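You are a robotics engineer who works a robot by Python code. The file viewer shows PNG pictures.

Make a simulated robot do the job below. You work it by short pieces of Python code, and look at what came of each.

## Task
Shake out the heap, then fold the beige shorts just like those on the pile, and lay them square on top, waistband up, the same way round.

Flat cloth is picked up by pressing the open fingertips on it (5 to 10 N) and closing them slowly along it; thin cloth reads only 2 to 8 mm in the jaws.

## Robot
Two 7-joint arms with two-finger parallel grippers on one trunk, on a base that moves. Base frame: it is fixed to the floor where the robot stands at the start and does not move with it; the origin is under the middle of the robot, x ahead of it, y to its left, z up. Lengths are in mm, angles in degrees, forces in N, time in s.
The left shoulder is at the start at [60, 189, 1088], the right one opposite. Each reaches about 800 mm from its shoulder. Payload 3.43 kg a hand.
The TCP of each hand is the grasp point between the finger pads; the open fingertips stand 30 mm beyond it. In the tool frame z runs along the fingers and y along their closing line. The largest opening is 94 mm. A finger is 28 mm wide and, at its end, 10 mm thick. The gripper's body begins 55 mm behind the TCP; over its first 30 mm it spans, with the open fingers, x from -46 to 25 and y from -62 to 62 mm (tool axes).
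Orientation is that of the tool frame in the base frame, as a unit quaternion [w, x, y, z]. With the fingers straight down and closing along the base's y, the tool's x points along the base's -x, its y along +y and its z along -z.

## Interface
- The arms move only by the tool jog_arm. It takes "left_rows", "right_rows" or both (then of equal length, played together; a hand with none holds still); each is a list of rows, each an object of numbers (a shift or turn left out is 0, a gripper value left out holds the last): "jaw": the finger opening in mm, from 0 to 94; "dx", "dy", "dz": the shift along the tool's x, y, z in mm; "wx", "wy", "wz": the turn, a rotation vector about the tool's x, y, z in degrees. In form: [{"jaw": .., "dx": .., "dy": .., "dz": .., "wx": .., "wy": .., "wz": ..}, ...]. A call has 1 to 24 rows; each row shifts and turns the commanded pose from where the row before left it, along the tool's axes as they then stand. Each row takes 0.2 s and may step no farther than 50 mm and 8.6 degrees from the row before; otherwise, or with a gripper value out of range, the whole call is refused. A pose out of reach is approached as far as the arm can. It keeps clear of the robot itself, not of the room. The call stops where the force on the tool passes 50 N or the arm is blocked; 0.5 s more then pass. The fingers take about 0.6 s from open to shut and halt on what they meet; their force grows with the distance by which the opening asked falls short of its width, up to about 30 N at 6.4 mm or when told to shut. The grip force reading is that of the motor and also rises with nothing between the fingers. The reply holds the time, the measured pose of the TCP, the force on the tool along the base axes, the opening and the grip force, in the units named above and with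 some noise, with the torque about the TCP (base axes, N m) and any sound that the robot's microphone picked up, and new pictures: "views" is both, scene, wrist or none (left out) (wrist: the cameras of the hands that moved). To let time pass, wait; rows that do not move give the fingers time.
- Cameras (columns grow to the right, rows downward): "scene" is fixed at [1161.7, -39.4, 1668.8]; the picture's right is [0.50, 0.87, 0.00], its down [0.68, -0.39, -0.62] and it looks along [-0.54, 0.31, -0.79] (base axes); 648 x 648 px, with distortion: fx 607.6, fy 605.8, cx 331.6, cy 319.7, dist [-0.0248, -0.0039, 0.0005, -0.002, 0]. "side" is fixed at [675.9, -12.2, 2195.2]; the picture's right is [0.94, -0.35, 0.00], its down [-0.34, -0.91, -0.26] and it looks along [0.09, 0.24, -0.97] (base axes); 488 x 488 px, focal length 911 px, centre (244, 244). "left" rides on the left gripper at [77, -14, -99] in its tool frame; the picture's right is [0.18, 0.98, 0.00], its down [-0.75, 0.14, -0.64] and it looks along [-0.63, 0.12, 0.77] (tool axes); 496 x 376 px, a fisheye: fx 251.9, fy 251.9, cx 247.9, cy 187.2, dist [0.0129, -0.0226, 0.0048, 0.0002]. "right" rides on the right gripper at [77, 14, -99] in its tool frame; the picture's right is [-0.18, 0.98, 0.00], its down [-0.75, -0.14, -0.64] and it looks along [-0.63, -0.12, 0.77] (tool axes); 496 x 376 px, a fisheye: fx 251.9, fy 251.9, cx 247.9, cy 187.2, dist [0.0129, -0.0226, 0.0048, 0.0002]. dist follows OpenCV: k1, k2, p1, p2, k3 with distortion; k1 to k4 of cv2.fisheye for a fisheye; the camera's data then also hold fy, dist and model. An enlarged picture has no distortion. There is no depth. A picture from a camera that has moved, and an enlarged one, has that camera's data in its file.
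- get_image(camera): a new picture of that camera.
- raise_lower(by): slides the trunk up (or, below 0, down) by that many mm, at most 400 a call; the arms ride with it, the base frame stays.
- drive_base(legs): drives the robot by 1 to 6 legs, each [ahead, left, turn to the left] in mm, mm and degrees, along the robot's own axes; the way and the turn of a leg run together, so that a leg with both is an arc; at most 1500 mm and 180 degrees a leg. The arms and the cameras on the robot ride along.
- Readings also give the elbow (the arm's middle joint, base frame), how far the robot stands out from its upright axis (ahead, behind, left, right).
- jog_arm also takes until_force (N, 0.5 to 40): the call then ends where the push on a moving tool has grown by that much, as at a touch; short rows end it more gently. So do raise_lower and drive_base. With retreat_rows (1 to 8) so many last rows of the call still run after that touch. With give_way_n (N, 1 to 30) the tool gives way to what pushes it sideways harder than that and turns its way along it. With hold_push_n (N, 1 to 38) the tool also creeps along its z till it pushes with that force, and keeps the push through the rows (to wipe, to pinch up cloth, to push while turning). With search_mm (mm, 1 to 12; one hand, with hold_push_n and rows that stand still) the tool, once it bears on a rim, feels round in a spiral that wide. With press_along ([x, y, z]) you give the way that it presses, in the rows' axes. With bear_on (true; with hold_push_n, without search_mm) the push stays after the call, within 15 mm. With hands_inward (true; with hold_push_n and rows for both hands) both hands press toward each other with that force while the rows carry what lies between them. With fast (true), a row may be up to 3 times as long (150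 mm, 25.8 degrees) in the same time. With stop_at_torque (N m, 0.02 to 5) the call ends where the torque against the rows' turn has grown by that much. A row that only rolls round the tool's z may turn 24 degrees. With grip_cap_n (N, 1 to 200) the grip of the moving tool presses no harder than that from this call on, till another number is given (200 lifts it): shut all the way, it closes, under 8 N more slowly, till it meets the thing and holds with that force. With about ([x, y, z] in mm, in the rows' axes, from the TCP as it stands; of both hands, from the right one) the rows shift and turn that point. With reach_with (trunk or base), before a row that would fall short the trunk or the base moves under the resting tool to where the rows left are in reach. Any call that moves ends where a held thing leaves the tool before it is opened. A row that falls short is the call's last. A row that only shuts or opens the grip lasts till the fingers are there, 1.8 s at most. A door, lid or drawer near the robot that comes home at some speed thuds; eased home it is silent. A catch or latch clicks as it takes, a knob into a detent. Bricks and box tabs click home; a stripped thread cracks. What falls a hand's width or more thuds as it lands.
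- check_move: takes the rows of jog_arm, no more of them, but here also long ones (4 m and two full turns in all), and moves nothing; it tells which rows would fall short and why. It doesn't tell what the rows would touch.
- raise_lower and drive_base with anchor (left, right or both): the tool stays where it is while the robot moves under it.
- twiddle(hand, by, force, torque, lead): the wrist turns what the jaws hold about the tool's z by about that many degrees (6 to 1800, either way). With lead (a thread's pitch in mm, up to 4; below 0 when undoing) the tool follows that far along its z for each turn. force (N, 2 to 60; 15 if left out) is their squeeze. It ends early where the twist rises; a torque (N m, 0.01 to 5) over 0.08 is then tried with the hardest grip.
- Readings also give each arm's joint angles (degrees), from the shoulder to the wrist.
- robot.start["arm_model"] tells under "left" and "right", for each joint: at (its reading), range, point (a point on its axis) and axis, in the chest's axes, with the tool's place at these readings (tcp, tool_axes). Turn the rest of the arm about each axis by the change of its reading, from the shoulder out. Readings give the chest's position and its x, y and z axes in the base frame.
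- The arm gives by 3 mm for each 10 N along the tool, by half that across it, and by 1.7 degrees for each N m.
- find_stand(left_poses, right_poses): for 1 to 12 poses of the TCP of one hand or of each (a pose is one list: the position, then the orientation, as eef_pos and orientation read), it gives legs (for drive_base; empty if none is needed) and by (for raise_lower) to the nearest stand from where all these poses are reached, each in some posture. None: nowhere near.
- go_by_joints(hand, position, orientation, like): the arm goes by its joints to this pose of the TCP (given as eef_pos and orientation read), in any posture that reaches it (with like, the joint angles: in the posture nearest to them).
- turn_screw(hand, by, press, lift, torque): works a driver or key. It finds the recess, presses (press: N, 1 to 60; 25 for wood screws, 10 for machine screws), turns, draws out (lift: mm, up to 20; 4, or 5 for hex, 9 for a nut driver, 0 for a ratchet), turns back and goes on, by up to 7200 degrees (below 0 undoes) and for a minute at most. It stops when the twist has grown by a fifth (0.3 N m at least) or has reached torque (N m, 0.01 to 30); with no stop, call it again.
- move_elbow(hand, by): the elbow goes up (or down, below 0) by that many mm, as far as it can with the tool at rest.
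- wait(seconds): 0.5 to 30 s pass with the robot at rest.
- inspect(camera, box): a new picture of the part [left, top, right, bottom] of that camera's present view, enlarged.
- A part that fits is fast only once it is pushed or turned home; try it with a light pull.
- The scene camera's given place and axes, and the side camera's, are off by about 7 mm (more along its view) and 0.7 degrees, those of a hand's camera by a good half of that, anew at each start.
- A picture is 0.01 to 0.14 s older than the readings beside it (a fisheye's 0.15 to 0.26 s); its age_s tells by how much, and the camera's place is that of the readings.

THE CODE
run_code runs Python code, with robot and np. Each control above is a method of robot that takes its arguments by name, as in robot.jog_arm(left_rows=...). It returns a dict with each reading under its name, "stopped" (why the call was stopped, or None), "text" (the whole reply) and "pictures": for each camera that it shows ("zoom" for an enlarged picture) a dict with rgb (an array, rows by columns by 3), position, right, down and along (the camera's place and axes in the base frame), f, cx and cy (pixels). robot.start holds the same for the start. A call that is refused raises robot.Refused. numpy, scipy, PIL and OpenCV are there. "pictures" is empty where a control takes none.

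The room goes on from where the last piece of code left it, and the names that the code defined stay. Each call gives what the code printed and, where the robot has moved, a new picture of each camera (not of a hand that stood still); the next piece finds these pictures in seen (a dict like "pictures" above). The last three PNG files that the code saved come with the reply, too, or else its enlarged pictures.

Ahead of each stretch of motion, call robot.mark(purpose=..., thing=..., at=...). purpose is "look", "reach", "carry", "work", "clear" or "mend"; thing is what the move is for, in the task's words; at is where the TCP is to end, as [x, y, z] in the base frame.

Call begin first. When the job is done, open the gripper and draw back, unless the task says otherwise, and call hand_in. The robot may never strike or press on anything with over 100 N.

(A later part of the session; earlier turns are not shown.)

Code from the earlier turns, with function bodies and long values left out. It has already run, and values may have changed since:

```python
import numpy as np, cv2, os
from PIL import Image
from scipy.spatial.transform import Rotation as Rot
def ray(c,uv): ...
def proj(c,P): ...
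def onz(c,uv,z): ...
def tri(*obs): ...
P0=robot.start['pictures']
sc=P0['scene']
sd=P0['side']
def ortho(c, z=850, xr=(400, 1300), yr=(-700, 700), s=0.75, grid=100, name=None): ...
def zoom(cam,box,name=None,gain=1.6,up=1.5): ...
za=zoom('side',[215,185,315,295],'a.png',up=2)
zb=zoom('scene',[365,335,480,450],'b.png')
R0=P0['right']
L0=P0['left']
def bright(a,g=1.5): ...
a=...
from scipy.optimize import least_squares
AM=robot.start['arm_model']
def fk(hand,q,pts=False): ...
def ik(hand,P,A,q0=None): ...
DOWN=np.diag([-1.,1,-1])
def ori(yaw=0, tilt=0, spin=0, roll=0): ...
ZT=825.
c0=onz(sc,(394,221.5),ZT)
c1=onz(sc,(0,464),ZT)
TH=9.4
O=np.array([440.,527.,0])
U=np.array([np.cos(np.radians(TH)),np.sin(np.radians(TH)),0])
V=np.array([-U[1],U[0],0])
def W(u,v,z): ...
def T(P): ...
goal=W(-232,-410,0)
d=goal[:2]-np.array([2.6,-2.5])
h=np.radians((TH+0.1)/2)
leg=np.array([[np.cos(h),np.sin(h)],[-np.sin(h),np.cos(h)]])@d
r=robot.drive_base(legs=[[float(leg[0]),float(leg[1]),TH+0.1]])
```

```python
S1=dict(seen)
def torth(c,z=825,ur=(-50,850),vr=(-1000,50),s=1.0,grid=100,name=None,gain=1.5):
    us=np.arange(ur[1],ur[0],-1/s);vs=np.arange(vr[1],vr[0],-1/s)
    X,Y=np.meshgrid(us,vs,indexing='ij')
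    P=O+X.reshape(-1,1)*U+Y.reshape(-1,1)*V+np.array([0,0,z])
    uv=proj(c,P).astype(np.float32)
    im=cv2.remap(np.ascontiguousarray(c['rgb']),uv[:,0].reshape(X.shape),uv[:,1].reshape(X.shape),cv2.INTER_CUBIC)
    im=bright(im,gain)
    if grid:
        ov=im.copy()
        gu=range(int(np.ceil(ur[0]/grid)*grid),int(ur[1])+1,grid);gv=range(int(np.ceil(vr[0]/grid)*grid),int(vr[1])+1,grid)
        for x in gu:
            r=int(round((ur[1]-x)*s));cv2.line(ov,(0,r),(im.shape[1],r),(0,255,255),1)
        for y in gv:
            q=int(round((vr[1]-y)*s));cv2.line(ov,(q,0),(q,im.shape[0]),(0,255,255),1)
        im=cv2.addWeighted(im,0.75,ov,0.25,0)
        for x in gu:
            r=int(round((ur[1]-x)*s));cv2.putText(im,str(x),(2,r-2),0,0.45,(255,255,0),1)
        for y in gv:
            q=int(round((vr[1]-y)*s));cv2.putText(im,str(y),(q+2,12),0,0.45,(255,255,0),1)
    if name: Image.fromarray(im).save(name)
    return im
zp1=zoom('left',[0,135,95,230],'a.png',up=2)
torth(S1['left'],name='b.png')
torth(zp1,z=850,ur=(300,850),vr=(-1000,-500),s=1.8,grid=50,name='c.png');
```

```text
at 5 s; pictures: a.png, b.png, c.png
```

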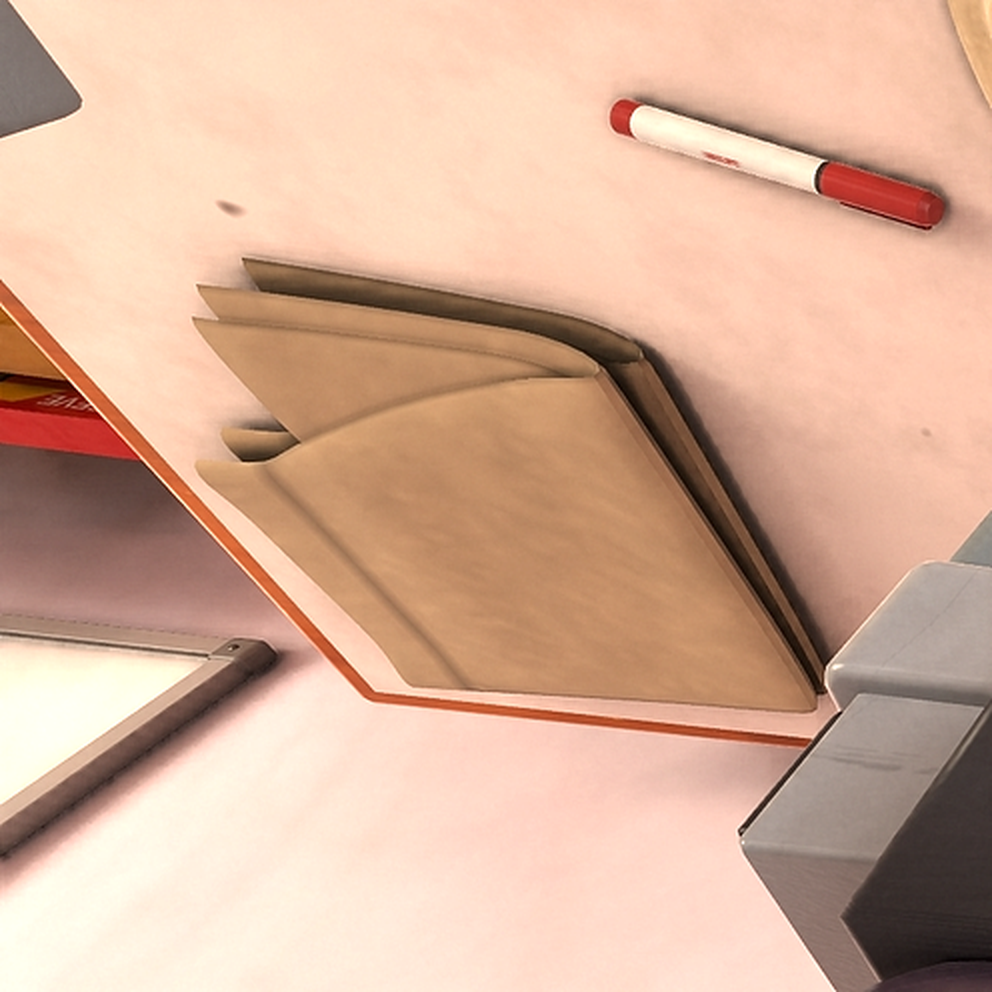

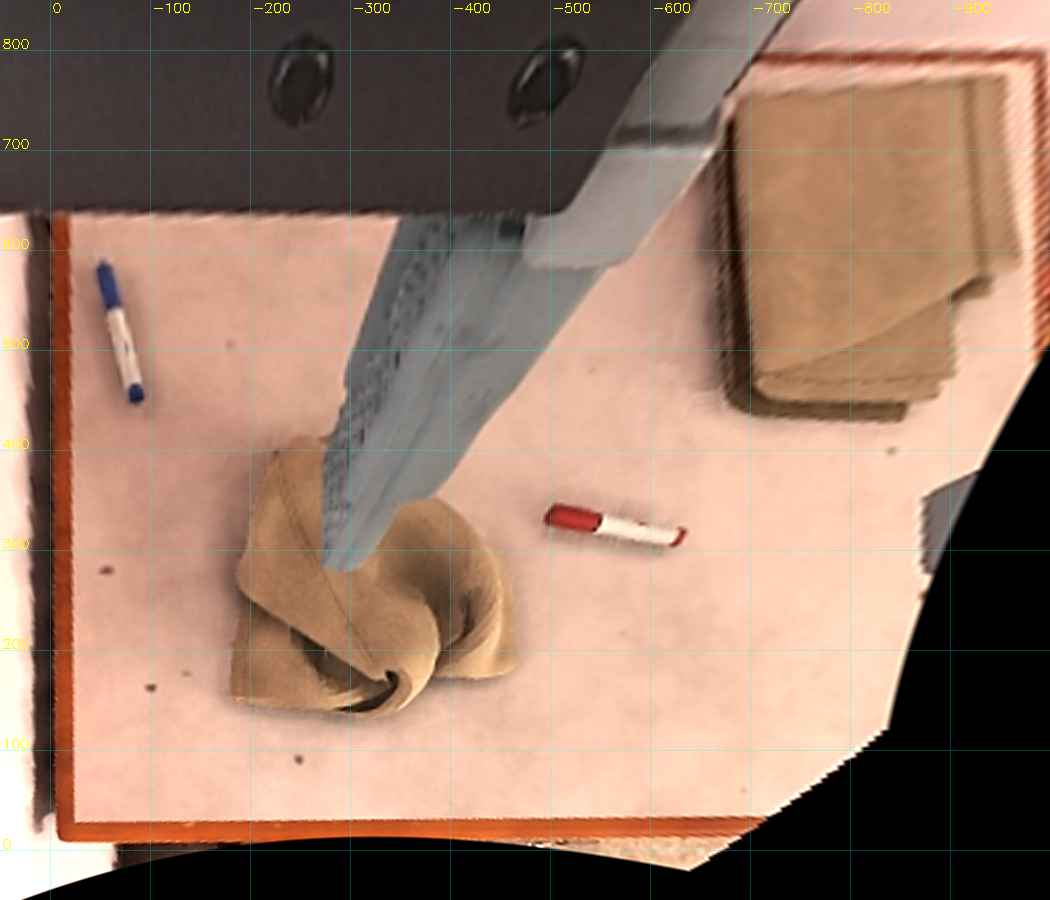

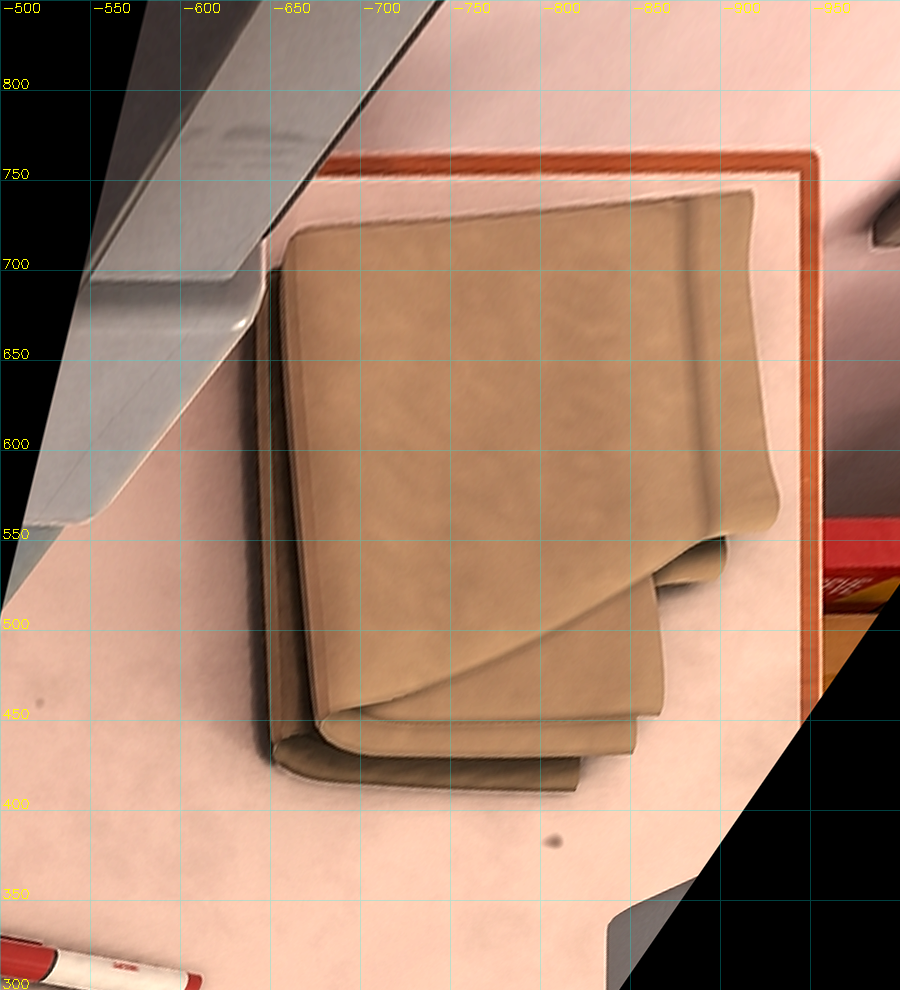

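```python
zr1=zoom('right',[0,120,150,270],'a.png',up=2,gain=1.3)
torth(S1['right'],z=0,ur=(-600,1400),vr=(-2200,-200),s=0.5,grid=200,name='b.png',gain=1.2)
torth(S1['right'],z=825,ur=(-100,900),vr=(-1700,50),s=0.6,grid=100,name='c.png',gain=1.2);
```

```text
at 5 s; pictures: a.png, b.png, c.png
```

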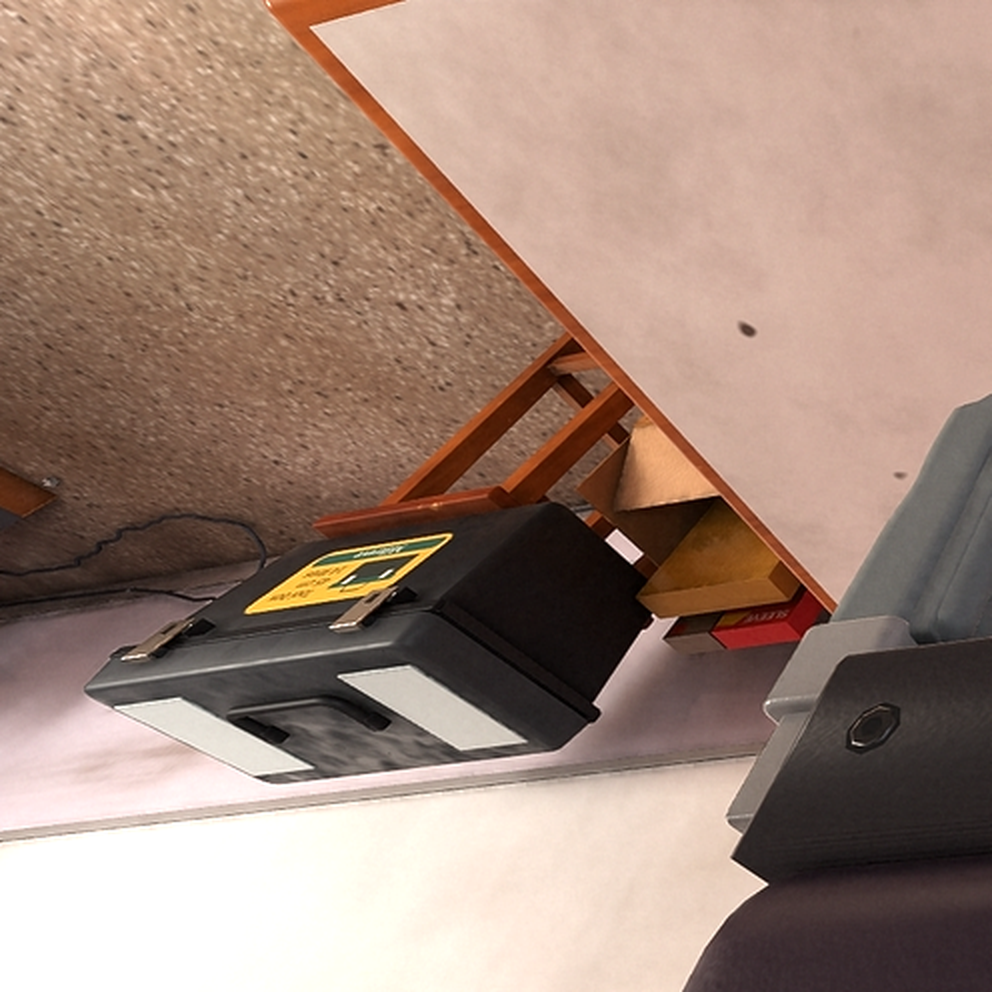

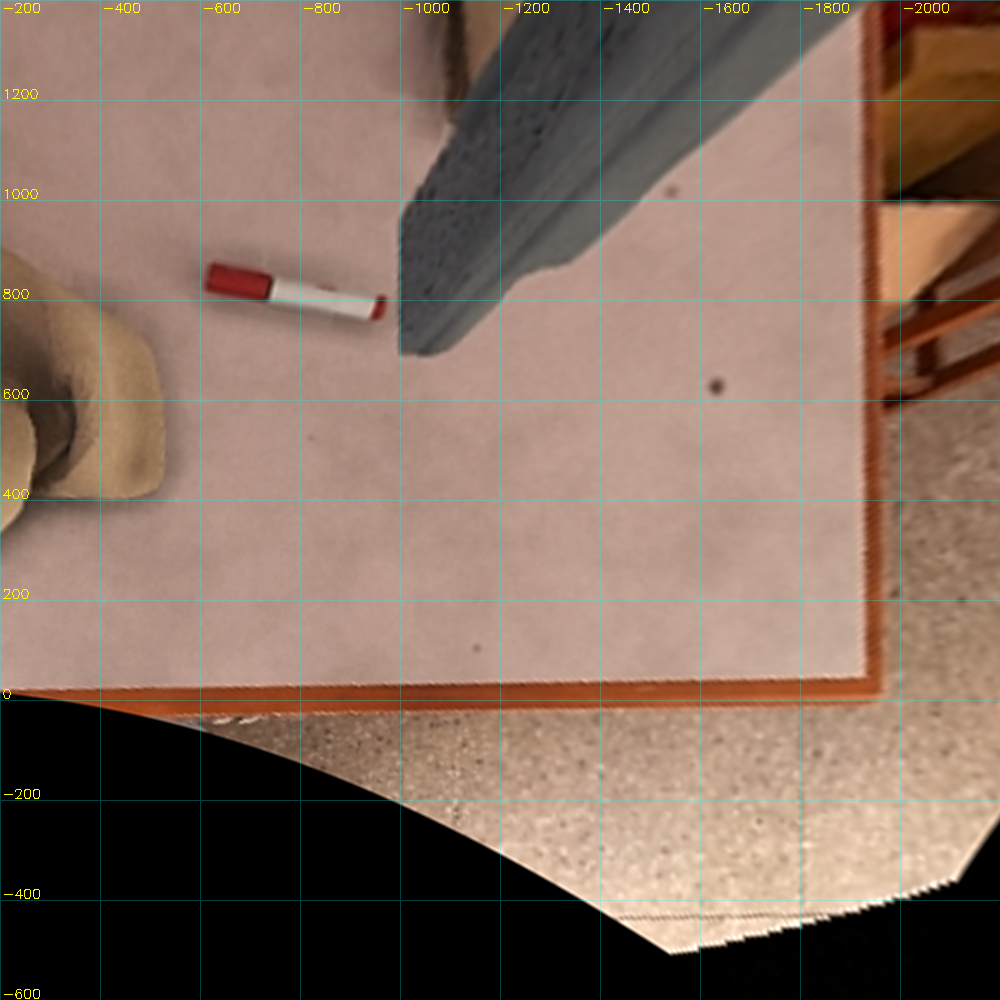

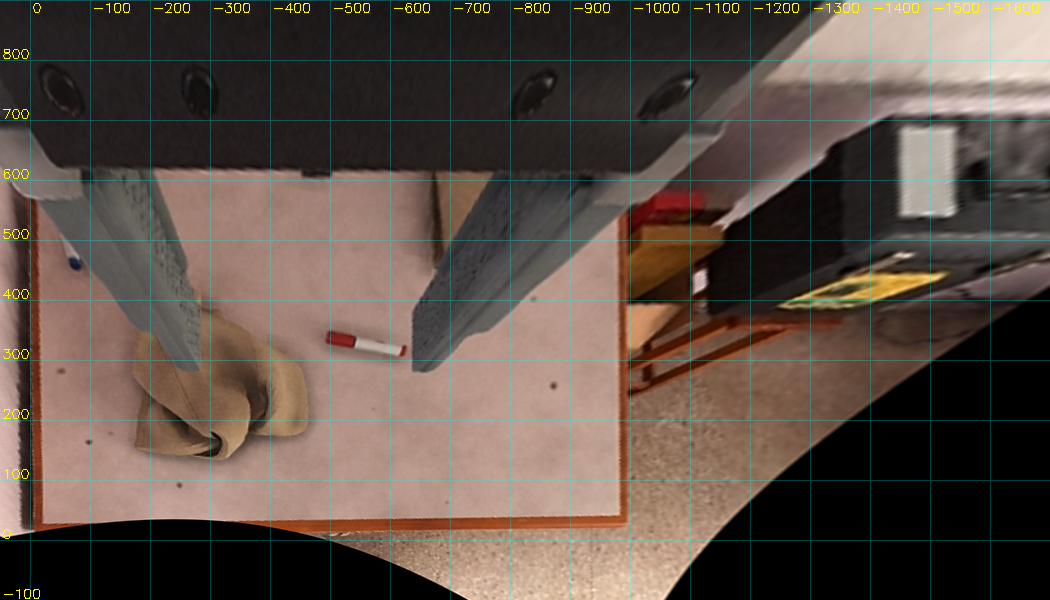

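```python
zl=zoom('left',[85,40,225,180],'a.png',up=2,gain=1.4)
zr=zoom('right',[235,35,390,190],'b.png',up=2,gain=1.4)
zs=zoom('scene',[250,275,475,500],'c.png',up=1.6,gain=1.9)
```

```text
at 5 s; pictures: a.png, b.png, c.png
```

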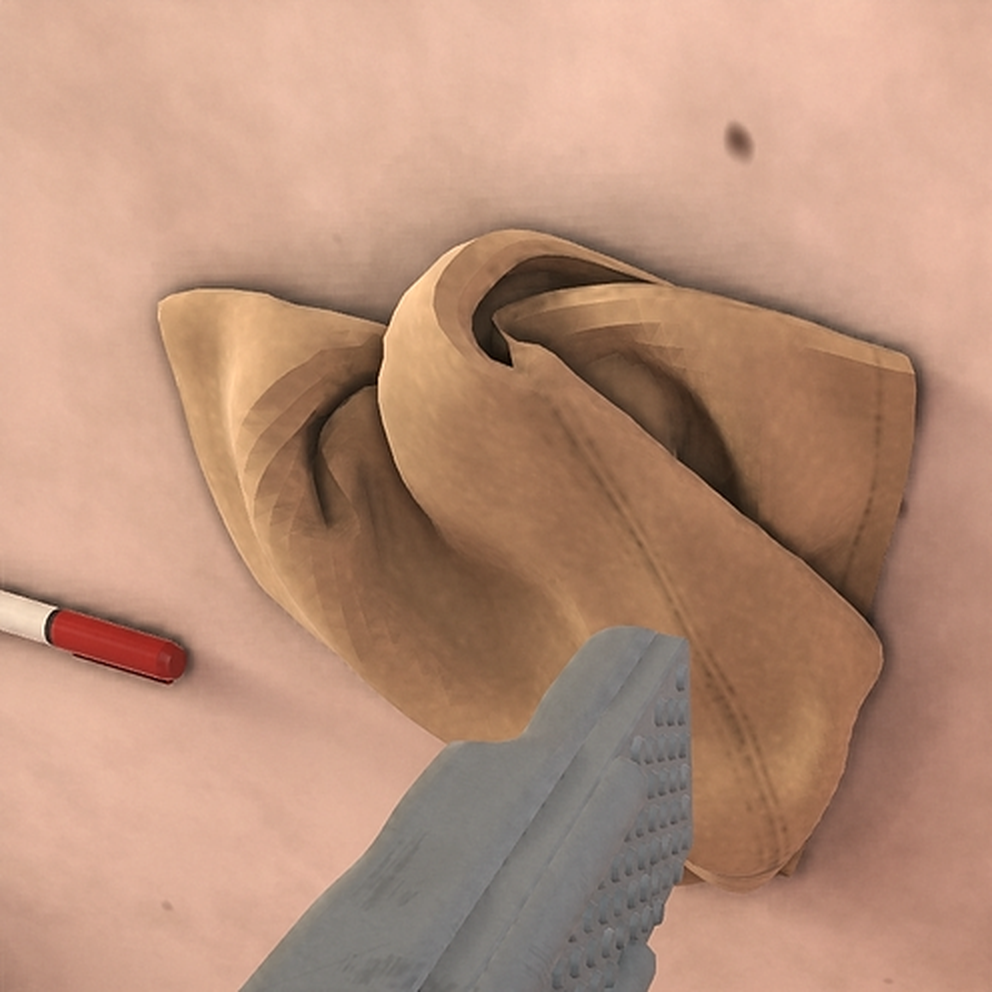

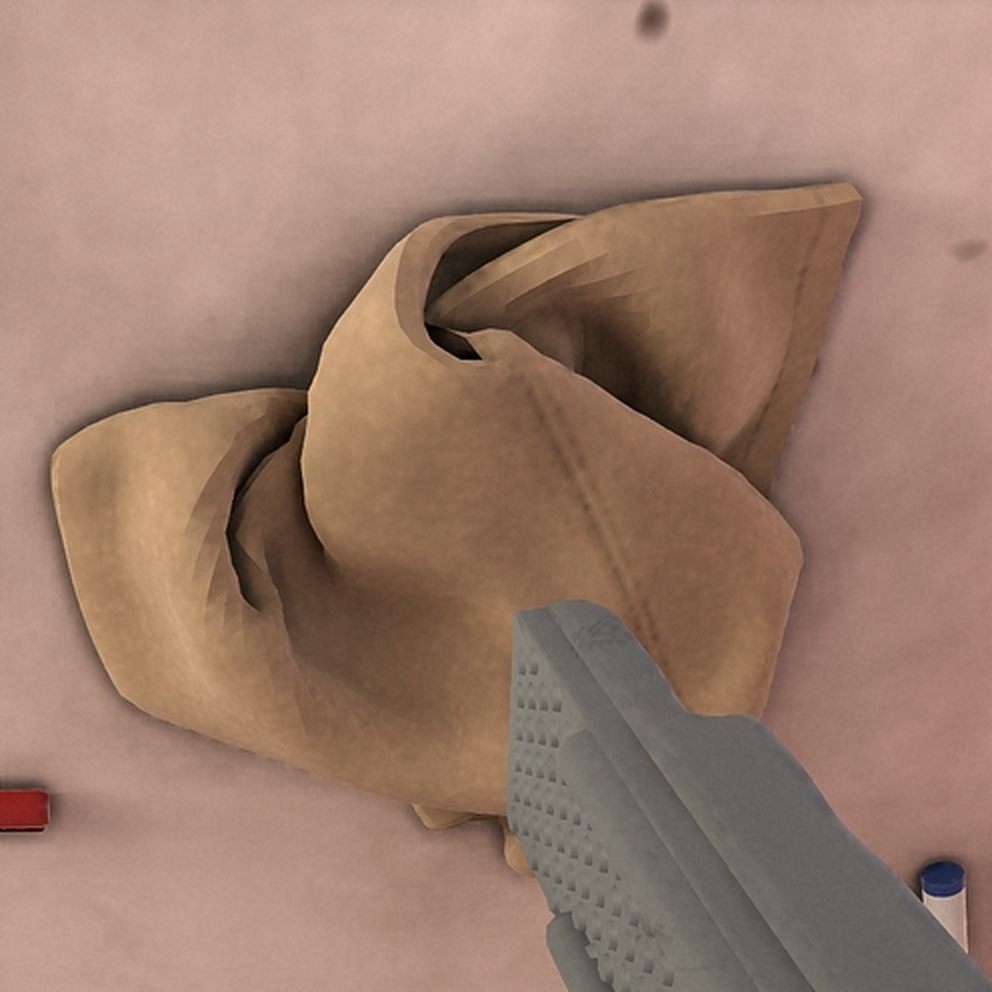

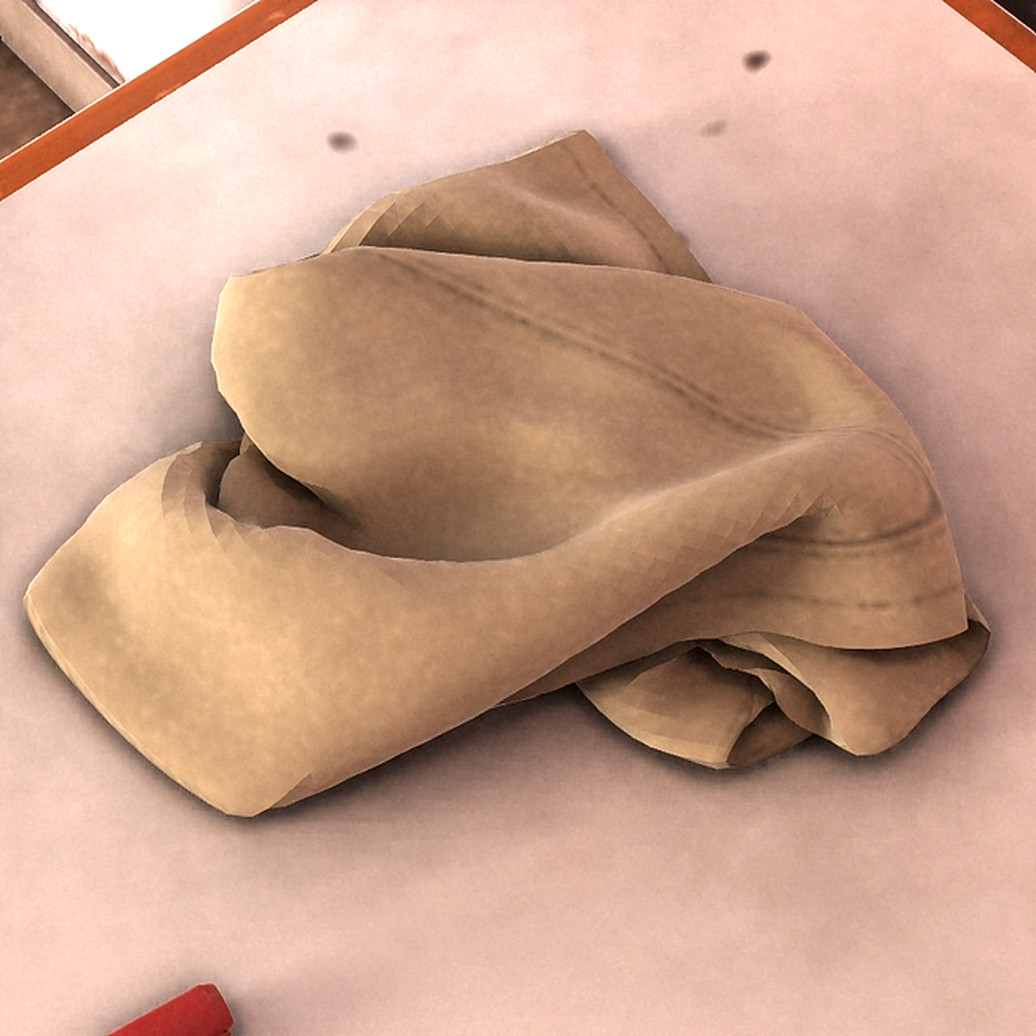

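```python
from scipy import ndimage as ndi
SP={'s1':(163,-98),'s2':(280,-55),'s3':(91,-249),'s4':(505,-180),'s5':(258,-870),'s6':(400,-840),'s7':(177,-135),'s8':(217,-573),'s9':(62,-693)}
def findspot(cam,c,P,half=14):
    uv=proj(c,P)[0];H,Wd=c['rgb'].shape[:2]
    if not(half<uv[0]<Wd-half and half<uv[1]<H-half): 
        if not(3<uv[0]<Wd-3 and 3<uv[1]<H-3): return None
    b=[max(0,uv[0]-half),max(0,uv[1]-half),min(Wd,uv[0]+half),min(H,uv[1]+half)]
    z=zoom(cam,b)
    g=z['rgb'].astype(float).mean(2)
    d=ndi.gaussian_filter(g,60)-ndi.gaussian_filter(g,10)
    m=40;dd=d.copy();dd[:m]=0;dd[-m:]=0;dd[:,:m]=0;dd[:,-m:]=0
    i=np.unravel_index(dd.argmax(),d.shape)
    lab,_=ndi.label(d>0.5*d[i]);mk=lab==lab[i]
    cy,cx=ndi.center_of_mass(d*mk)
    dr=ray(z,(cx+.5,cy+.5))
    th=cv2.resize(cv2.circle(bright(z['rgb'],1.3),(int(cx),int(cy)),60,(0,255,0),3),(110,110))
    return dr,d[i],th
obs={};rows=[]
for cam in ('scene','side','left','right'):
    row=[]
    for k,(u,v) in SP.items():
        try: r=findspot(cam,S1[cam],W(u,v,825),half=20 if cam in('scene','side') else 9)
        except Exception as e: r=None
        if r is None: row.append(np.zeros((110,110,3),np.uint8));continue
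        obs[cam,k]=r[0];row.append(r[2])
    rows.append(np.hstack(row))
Image.fromarray(np.vstack(rows)).save('a.png')
```

```text
at 5 s; pictures: a.png
```

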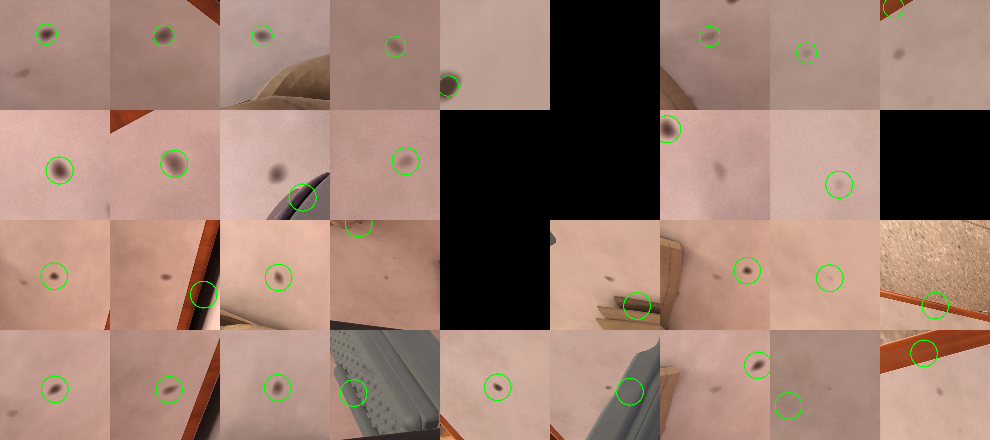

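```python
seeds={'scene':{'s1':(46,34),'s2':(53,35),'s3':(42,35),'s4':(66,46),'s7':(50,36),'s8':(36,52),'s9':(18,54)},
'side':{'s1':(59,60),'s2':(64,53),'s3':(57,63),'s4':(75,51),'s7':(60,60),'s8':(69,74)},
'left':{'s1':(54,56),'s2':(56,57),'s3':(58,57),'s4':(56,57),'s6':(59,58),'s7':(57,56),'s8':(59,58)},
'right':{'s1':(55,59),'s2':(59,59),'s3':(57,57),'s5':(57,57),'s6':(58,57),'s7':(55,59),'s8':(59,58),'s9':(60,62)}}
def findspot2(cam,c,P,seed,half):
    uv=proj(c,P)[0];H,Wd=c['rgb'].shape[:2]
    b=[max(0,uv[0]-half),max(0,uv[1]-half),min(Wd,uv[0]+half),min(H,uv[1]+half)]
    z=zoom(cam,b);g=z['rgb'].astype(float).mean(2);n=g.shape[0]
    d=ndi.gaussian_filter(g,25)-ndi.gaussian_filter(g,5)
    yy,xx=np.indices(g.shape);near=np.hypot(xx-seed[0]*n/110,yy-seed[1]*n/110)
    i=np.unravel_index((d*(near<25)).argmax(),d.shape)
    lab,_=ndi.label((d>0.4*d[i])&(near<70));mk=lab==lab[i]
    cy,cx=ndi.center_of_mass(d*mk)
    return ray(z,(cx+.5,cy+.5))
obs={}
for cam in seeds:
    for k,sd_ in seeds[cam].items():
        obs[cam,k]=findspot2(cam,S1[cam],W(*SP[k],825),sd_,20 if cam in('scene','side') else 9)
cams=['scene','side','left','right'];keys=list(SP)
def resid(x):
    z=x[0];r=[]
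    cp=x[1:25].reshape(4,6);pp=x[25:].reshape(-1,2)
    for (cam,k),d in obs.items():
        i=cams.index(cam);o=S1[cam]['position']+cp[i,:3];dd=Rot.from_rotvec(np.radians(cp[i,3:])).apply(d)
        P=np.r_[pp[keys.index(k)],z];r+=list((o+dd*(z-o[2])/dd[2]-P)[:2]/0.7)
    for i in range(4):
        r+=list(cp[i,:3]/(5 if i<2 else 3.5))+list(cp[i,3:]/(0.5 if i<2 else 0.35))
    return np.array(r)
x0=np.r_[825,np.zeros(24),np.array([W(*SP[k],0)[:2] for k in keys]).ravel()]
sol=least_squares(resid,x0);x=sol.x
print(x[0],x[1:25].reshape(4,6).round(2),np.abs(resid(x)[:2*len(obs)]).max()*0.7)
print(np.sqrt(np.linalg.inv(sol.jac.T@sol.jac)[0,0]))
print({k:T(np.r_[p,0])[:2].round(1).tolist() for k,p in zip(keys,x[25:].reshape(-1,2))})
```

```text
808.2623932898115 [[ 2.88  1.79 -7.02 -0.43 -0.92 -0.47]
 [ 1.18  0.68 -1.12  0.05 -0.16  0.26]
 [-1.64  2.04  3.8   0.02  0.09  0.11]
 [-0.35 -3.25  0.19 -0.51  0.14 -0.21]] 0.22335881306685226
4.492751302444623
{'s1': [167.0, -94.6], 's2': [288.9, -48.2], 's3': [92.3, -249.3], 's4': [524.0, -176.0], 's5': [263.8, -898.1], 's6': [414.2, -863.4], 's7': [181.9, -131.7], 's8': [224.1, -583.5], 's9': [61.7, -711.8]}
at 5 s; pictures: 073_zoom.png, 074_zoom.png, 075_zoom.png
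```

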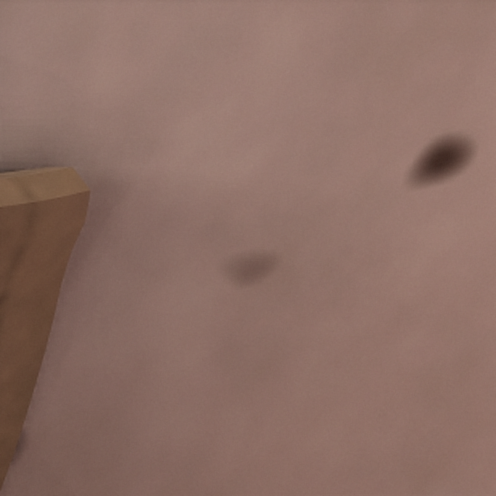

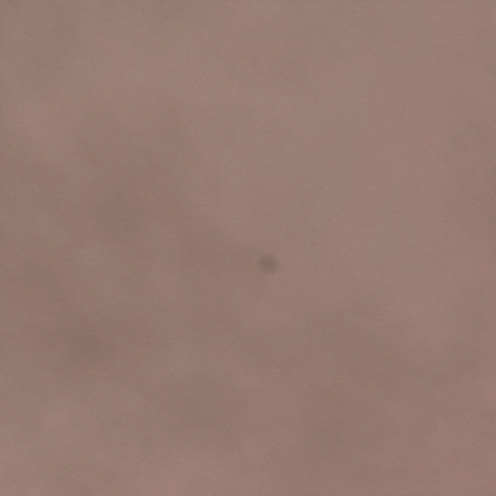

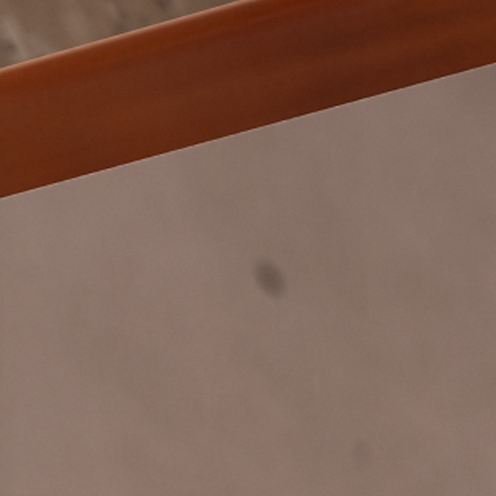

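```python
ZT=808.
CP=x[1:25].reshape(4,6).copy()
def axes(c): return np.array([c['right'],c['down'],c['along']]).T
COR={}
for i,cam in enumerate(cams):
    A=axes(S1[cam]);COR[cam]=(A.T@CP[i,:3],A.T@np.radians(CP[i,3:]))
def fix(c,cam,ref=None):
    # ref: un-zoomed camera axes at the same moment
    A=axes(ref if ref is not None else c)
    dp=A@COR[cam][0];Rr=Rot.from_rotvec(A@COR[cam][1])
    o=dict(c);o['position']=np.array(c['position'])+dp
    for k in('right','down','along'):o[k]=Rr.apply(np.array(c[k]))
    return o
def img(cam): return fix(robot.get_image(camera=cam)['pictures'][cam],cam)
def zm(cam,box,name=None,gain=1.5,up=2):
    ref=robot.get_image(camera=cam)['pictures'][cam]
    z=zoom(cam,box,name,gain,up);return fix(z,cam,ref)
def zat(cam,P,rad,name=None,gain=1.5,up=2):
    c=img(cam);P=np.array(P,float);uv=proj(c,P)[0];h=c['f']*rad/np.linalg.norm(P-c['position']);H,Wd=c['rgb'].shape[:2]
    b=[max(0,uv[0]-h),max(0,uv[1]-h),min(Wd,uv[0]+h),min(H,uv[1]+h)]
    return zm(cam,b,name,gain,up)
zaF=fix(za,'side');zbF=fix(zb,'scene')
for n,a,b in [('wb edge left end',(625,205),(808,648)),('seam meets band',(455,190),(762,430)),('dark corner',(587,163),(850,655)),('low corner',(775,712),(367,893)),('edge mid',(600,520),(430,655))]:
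    P,e=tri((zaF,np.array(a)/2),(zbF,np.array(b)/1.5));print(n,T(P).round(),e)
torth(fix(zp1,'left',S1['left']),z=845,ur=(350,850),vr=(-1030,-550),s=1.8,grid=50,name='c.png');
torth(img('right'),z=ZT,ur=(-50,850),vr=(-1100,50),s=0.9,name='b.png')
torth(img('side'),z=ZT,ur=(-50,850),vr=(-800,50),s=1,name='a.png');
```

```text
wb edge left end [ 405. -235.  838.] [0.1 0.1]
seam meets band [ 377. -224.  865.] [0.8 0.8]
dark corner [ 407. -221.  820.] [0.1 0.1]
low corner [ 385. -324.  822.] [0.1 0.1]
edge mid [ 368. -290.  850.] [5.2 5.2]
at 5 s; pictures: c.png, b.png, a.png
```

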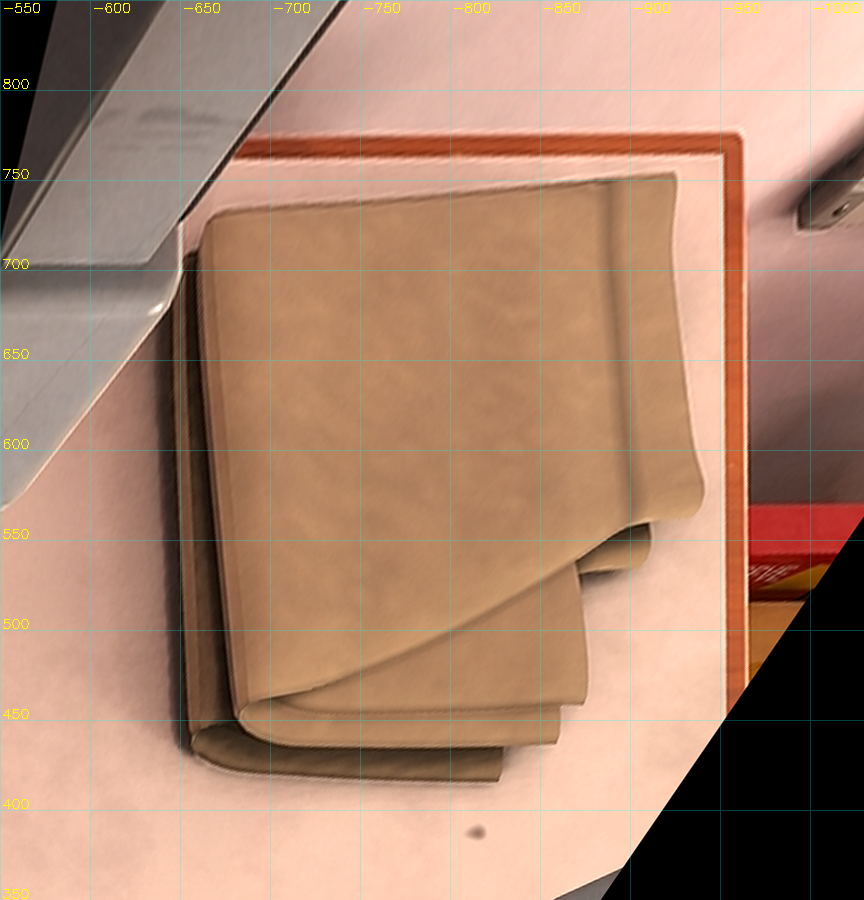

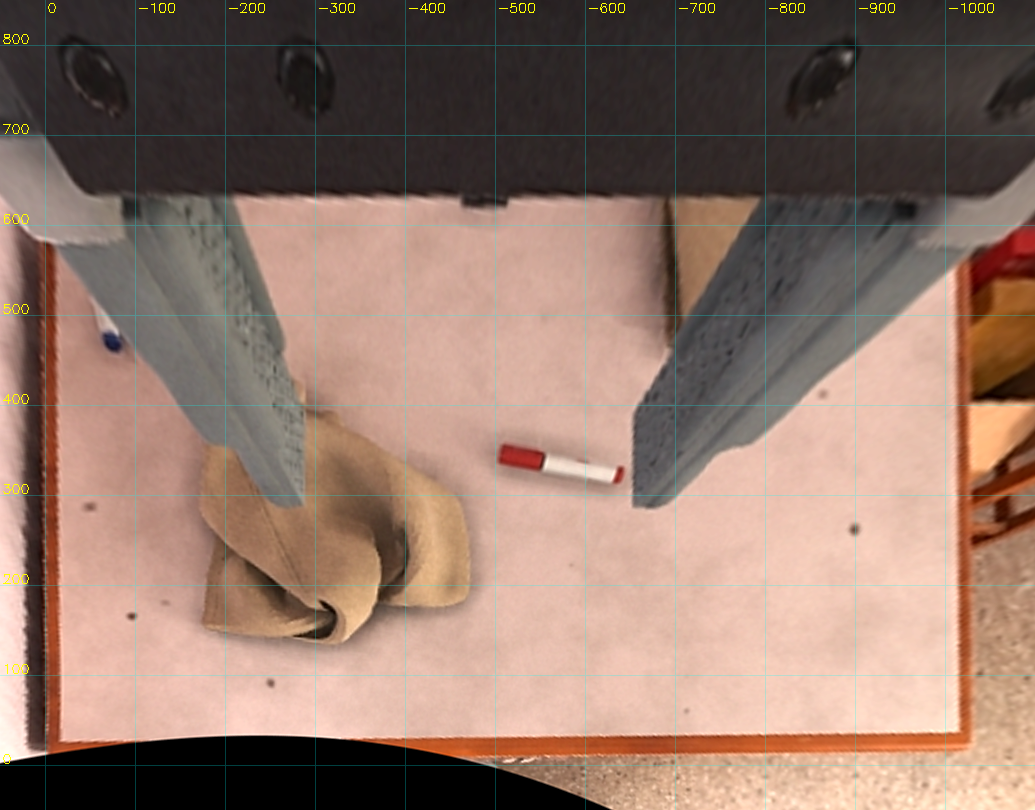

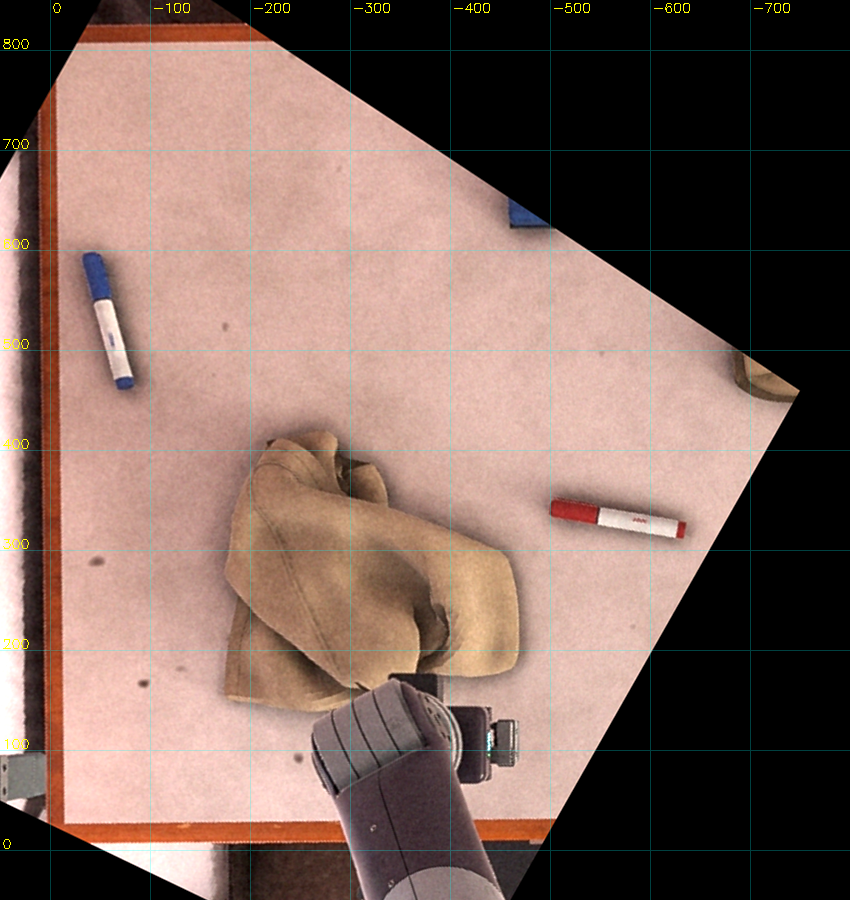

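```python
for n,a,b in [('crease end',(465,385),(570,410)),('seam on ridge',(262,258),(590,287))]:
    P,e=tri((zaF,np.array(a)/2),(zbF,np.array(b)/1.5));print(n,T(P).round(),e)
from scipy.spatial.transform import Slerp
from scipy.interpolate import PchipInterpolator
ST={}
def upd(r):
    for k,v in r.items():
        if k not in('pictures','text'): ST[k]=v
    return r
upd(robot.wait(seconds=0.5)) if False else upd(r if isinstance(r,dict) and 'left_eef_pos' in r else robot.get_image(camera='side'))
print(ST.keys())
```

```text
crease end [ 358. -259.  885.] [1.6 1.6]
seam on ridge [ 338. -224.  870.] [3.9 3.9]
dict_keys(['stopped', 'taken'])
at 5 s; pictures: none, as the robot has not moved
```

```python
ST.update({'left_eef_pos':[552.2,428.6,1259.9],'left_orientation':[0.004,-0.083,0.997,0.0],'right_eef_pos':[627.5,114.1,1212.9],'right_orientation':[0.003,-0.079,0.997,0.002],'left_opening':93.9,'right_opening':93.9,
 'left_joint angles':[21.4,-4.4,13.1,117.4,0.3,53.5,-21.3],'right_joint angles':[-28.7,5.7,16.8,110.7,0.1,46.3,28.8],'chest position':[276.9,87.1,1287.0],'chest axes':[[0.987,0.161,-0.0017],[-0.161,0.987,-0.0009],[0.0015,0.0012,1.0]]})
def q2R(q): return Rot.from_quat([q[1],q[2],q[3],q[0]]).as_matrix()
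def R2q(R): q=Rot.from_matrix(R).as_quat();return [q[3],q[0],q[1],q[2]]
def pose(h): return np.array(ST[h+'_eef_pos'],float),q2R(ST[h+'_orientation'])
def TO(yaw=0,tilt=0,spin=0,roll=0): return ori(TH+yaw,tilt,spin,roll)
def plan(paths,step=42,rstep=7.5,ease=True,n=None):
    """paths: {hand:[(P,R,jaw),...]} same number of waypoints for both hands; returns poses and rows"""
    hs=list(paths);K=len(paths[hs[0]]);Ps={};Rs={};Js={}
    for h in hs:
        p,R=pose(h);Ps[h]=[p];Rs[h]=[R];Js[h]=[None]
        for w in paths[h]:
            Ps[h].append(Ps[h][-1] if w[0] is None else np.array(w[0],float));Rs[h].append(Rs[h][-1] if len(w)<2 or w[1] is None else w[1]);Js[h].append(w[2] if len(w)>2 else None)
    t=[0]
    for k in range(K):
        t.append(t[-1]+max(0.3,max(max(np.linalg.norm(Ps[h][k+1]-Ps[h][k])/step,np.degrees(Rot.from_matrix(Rs[h][k].T@Rs[h][k+1]).magnitude())/rstep) for h in hs)))
    t=np.array(t);tt=np.linspace(0,t[-1],400)
    PI={h:PchipInterpolator(t,np.array(Ps[h])) for h in hs};SI={h:Slerp(t,Rot.from_matrix(np.array(Rs[h]))) for h in hs}
    c=np.zeros(399)
    for h in hs:
        rr=SI[h](tt);c=np.maximum(c,np.maximum(np.linalg.norm(np.diff(PI[h](tt),axis=0),axis=1)/step,np.degrees((rr[:-1].inv()*rr[1:]).magnitude())/rstep))
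    c=np.r_[0,np.cumsum(c+1e-9)]
    N=n or max(1,int(np.ceil(c[-1]+(1 if ease and c[-1]>2 else 0))))
    w=np.ones(N)
    if ease and N>2: w[0]=w[-1]=0.5
    ts=np.clip(np.interp(np.cumsum(w)/w.sum()*c[-1],c,tt),0,t[-1])
    rows={};poses={}
    for h in hs:
        p,R=Ps[h][0],Rs[h][0];rows[h]=[];poses[h]=[];tprev=0
        for s_ in ts:
            p2=PI[h](s_);R2=SI[h](s_).as_matrix()
            d=R.T@(p2-p);w_=np.degrees(Rot.from_matrix(R.T@R2).as_rotvec())
            row=dict(zip(('dx','dy','dz','wx','wy','wz'),[round(float(a),3) for a in np.r_[d,w_]]))
            for k in range(K):
                if Js[h][k+1] is not None and tprev<=t[k]+1e-9<s_: row['jaw']=float(Js[h][k+1])
            rows[h].append(row);poses[h].append((p2,R2));p,R,tprev=p2,R2,s_
    return rows,poses
def show(r=None):
    for h in('left','right'):
        p,R=pose(h);print(h,T(p).round(1),'z-axis',np.array([R[:,2]@U,R[:,2]@V,R[2,2]]).round(2),'open',ST[h+'_opening'],'F',ST.get(h+'_ft_force'),'q',ST[h+'_joint angles'])
    print('chest',T(ST['chest position']).round(1),'t',ST.get('time'),'stopped',ST.get('stopped'))
def chk(paths,**k):
    rows,poses=plan(paths,**k);N=len(next(iter(rows.values())))
    if N>24: rows,poses=plan(paths,n=24,ease=False)
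    r=robot.check_move(**{h+'_rows':v for h,v in rows.items()});print(N,'rows:',r['text'][:700]);return r
def go(paths,step=42,rstep=7.5,ease=True,n=None,quiet=False,**kw):
    rows,poses=plan(paths,step,rstep,ease,n);N=len(next(iter(rows.values())))
    for i in range(0,N,24):
        r=upd(robot.jog_arm(**{h+'_rows':v[i:i+24] for h,v in rows.items()},**kw))
        if r['stopped']: break
    if not quiet: show()
    if r['stopped']: print('STOPPED',r['stopped'])
    return r
def toChest(P,R):
    A=np.array(ST['chest axes']).T;return A.T@(np.array(P)-np.array(ST['chest position'])),A.T@R
def reach(h,P,R,dz=0,q0=None):
    p,a=toChest(np.array(P)-[0,0,dz],R);q,e=ik(h,p,a,q0 if q0 is not None else ST[h+'_joint angles']);return q.round(),round(e,1)
Rg=TO(0,6,68)
G=W(366,-262,880)
print(reach('left',G,Rg),reach('left',G+[0,0,90],Rg))
chk({'left':[(W(300,-230,1080),TO(0,8,50)),(G+[0,0,90],Rg),(G,Rg)]});
```

```text
(array([-5., 85.,  4., 50., -1., 35., 73.]), np.float64(0.0)) (array([-5., 69.,  8., 61., -1., 37., 73.]), np.float64(0.0))
14 rows: every row is in reach
at 5 s; pictures: scene, side
```

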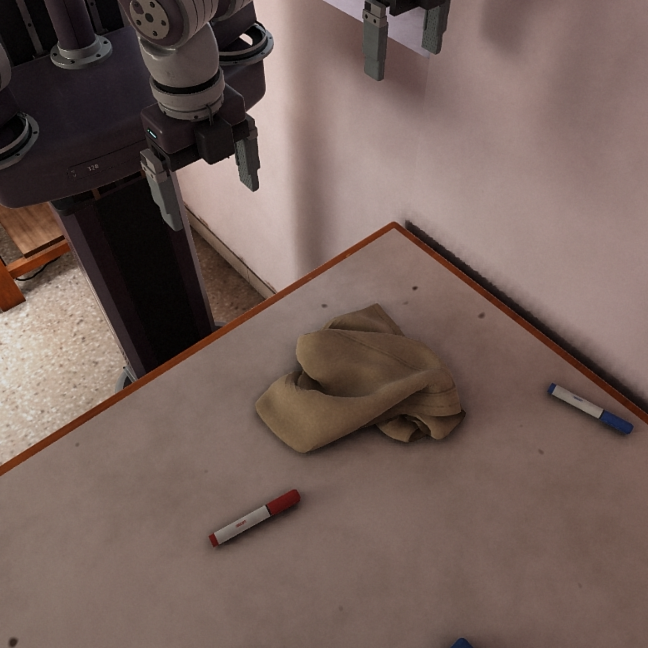

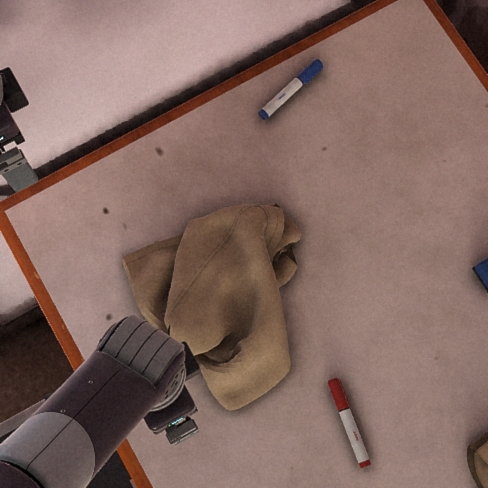

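```python
robot.mark(purpose='reach',thing='heap (beige shorts), waistband',at=G.tolist())
go({'left':[(W(290,-220,1090),TO(0,8,50),82),(G+[0,0,80],Rg)]})
def mk(c,pts,name,gain=1.4,up=2):
    a=cv2.resize(bright(c['rgb'],gain),None,fx=up,fy=up,interpolation=cv2.INTER_CUBIC)
    for i,uv in enumerate(proj(c,pts)):
        q=(int(uv[0]*up),int(uv[1]*up));cv2.circle(a,q,4,(0,255,0),1);cv2.putText(a,str(i),(q[0]+5,q[1]-5),0,0.5,(0,255,0),1)
    Image.fromarray(a).save(name)
def tips(P,R,o): return [P+R@np.array([0,s*o/2,30]) for s in(-1,1)]
c=zat('scene',W(366,-262,900),130);mk(c,tips(*pose('left'),82)+tips(G,Rg,82),'a.png',up=1.5)
c=img('left');mk(c,tips(*pose('left'),82)+tips(G,Rg,82),'b.png')
```

```text
left [ 364.6 -263.5  961.2] z-axis [ 0.1   0.   -0.99] open 82.2 F [-0.1, 0.3, -0.1] q [-4.7, 67.6, 12.4, 57.3, -0.9, 36.9, 73.2]
right [ 116.5 -438.5 1213.2] z-axis [ 0.01  0.   -1.  ] open 93.9 F [0.3, 0.0, -0.3] q [-28.8, 5.4, 16.9, 110.9, 0.0, 46.3, 28.9]
chest [-232.6 -408.1 1287.2] t 8.7 stopped None
at 9 s; pictures: scene, left, side, a.png, b.png
```

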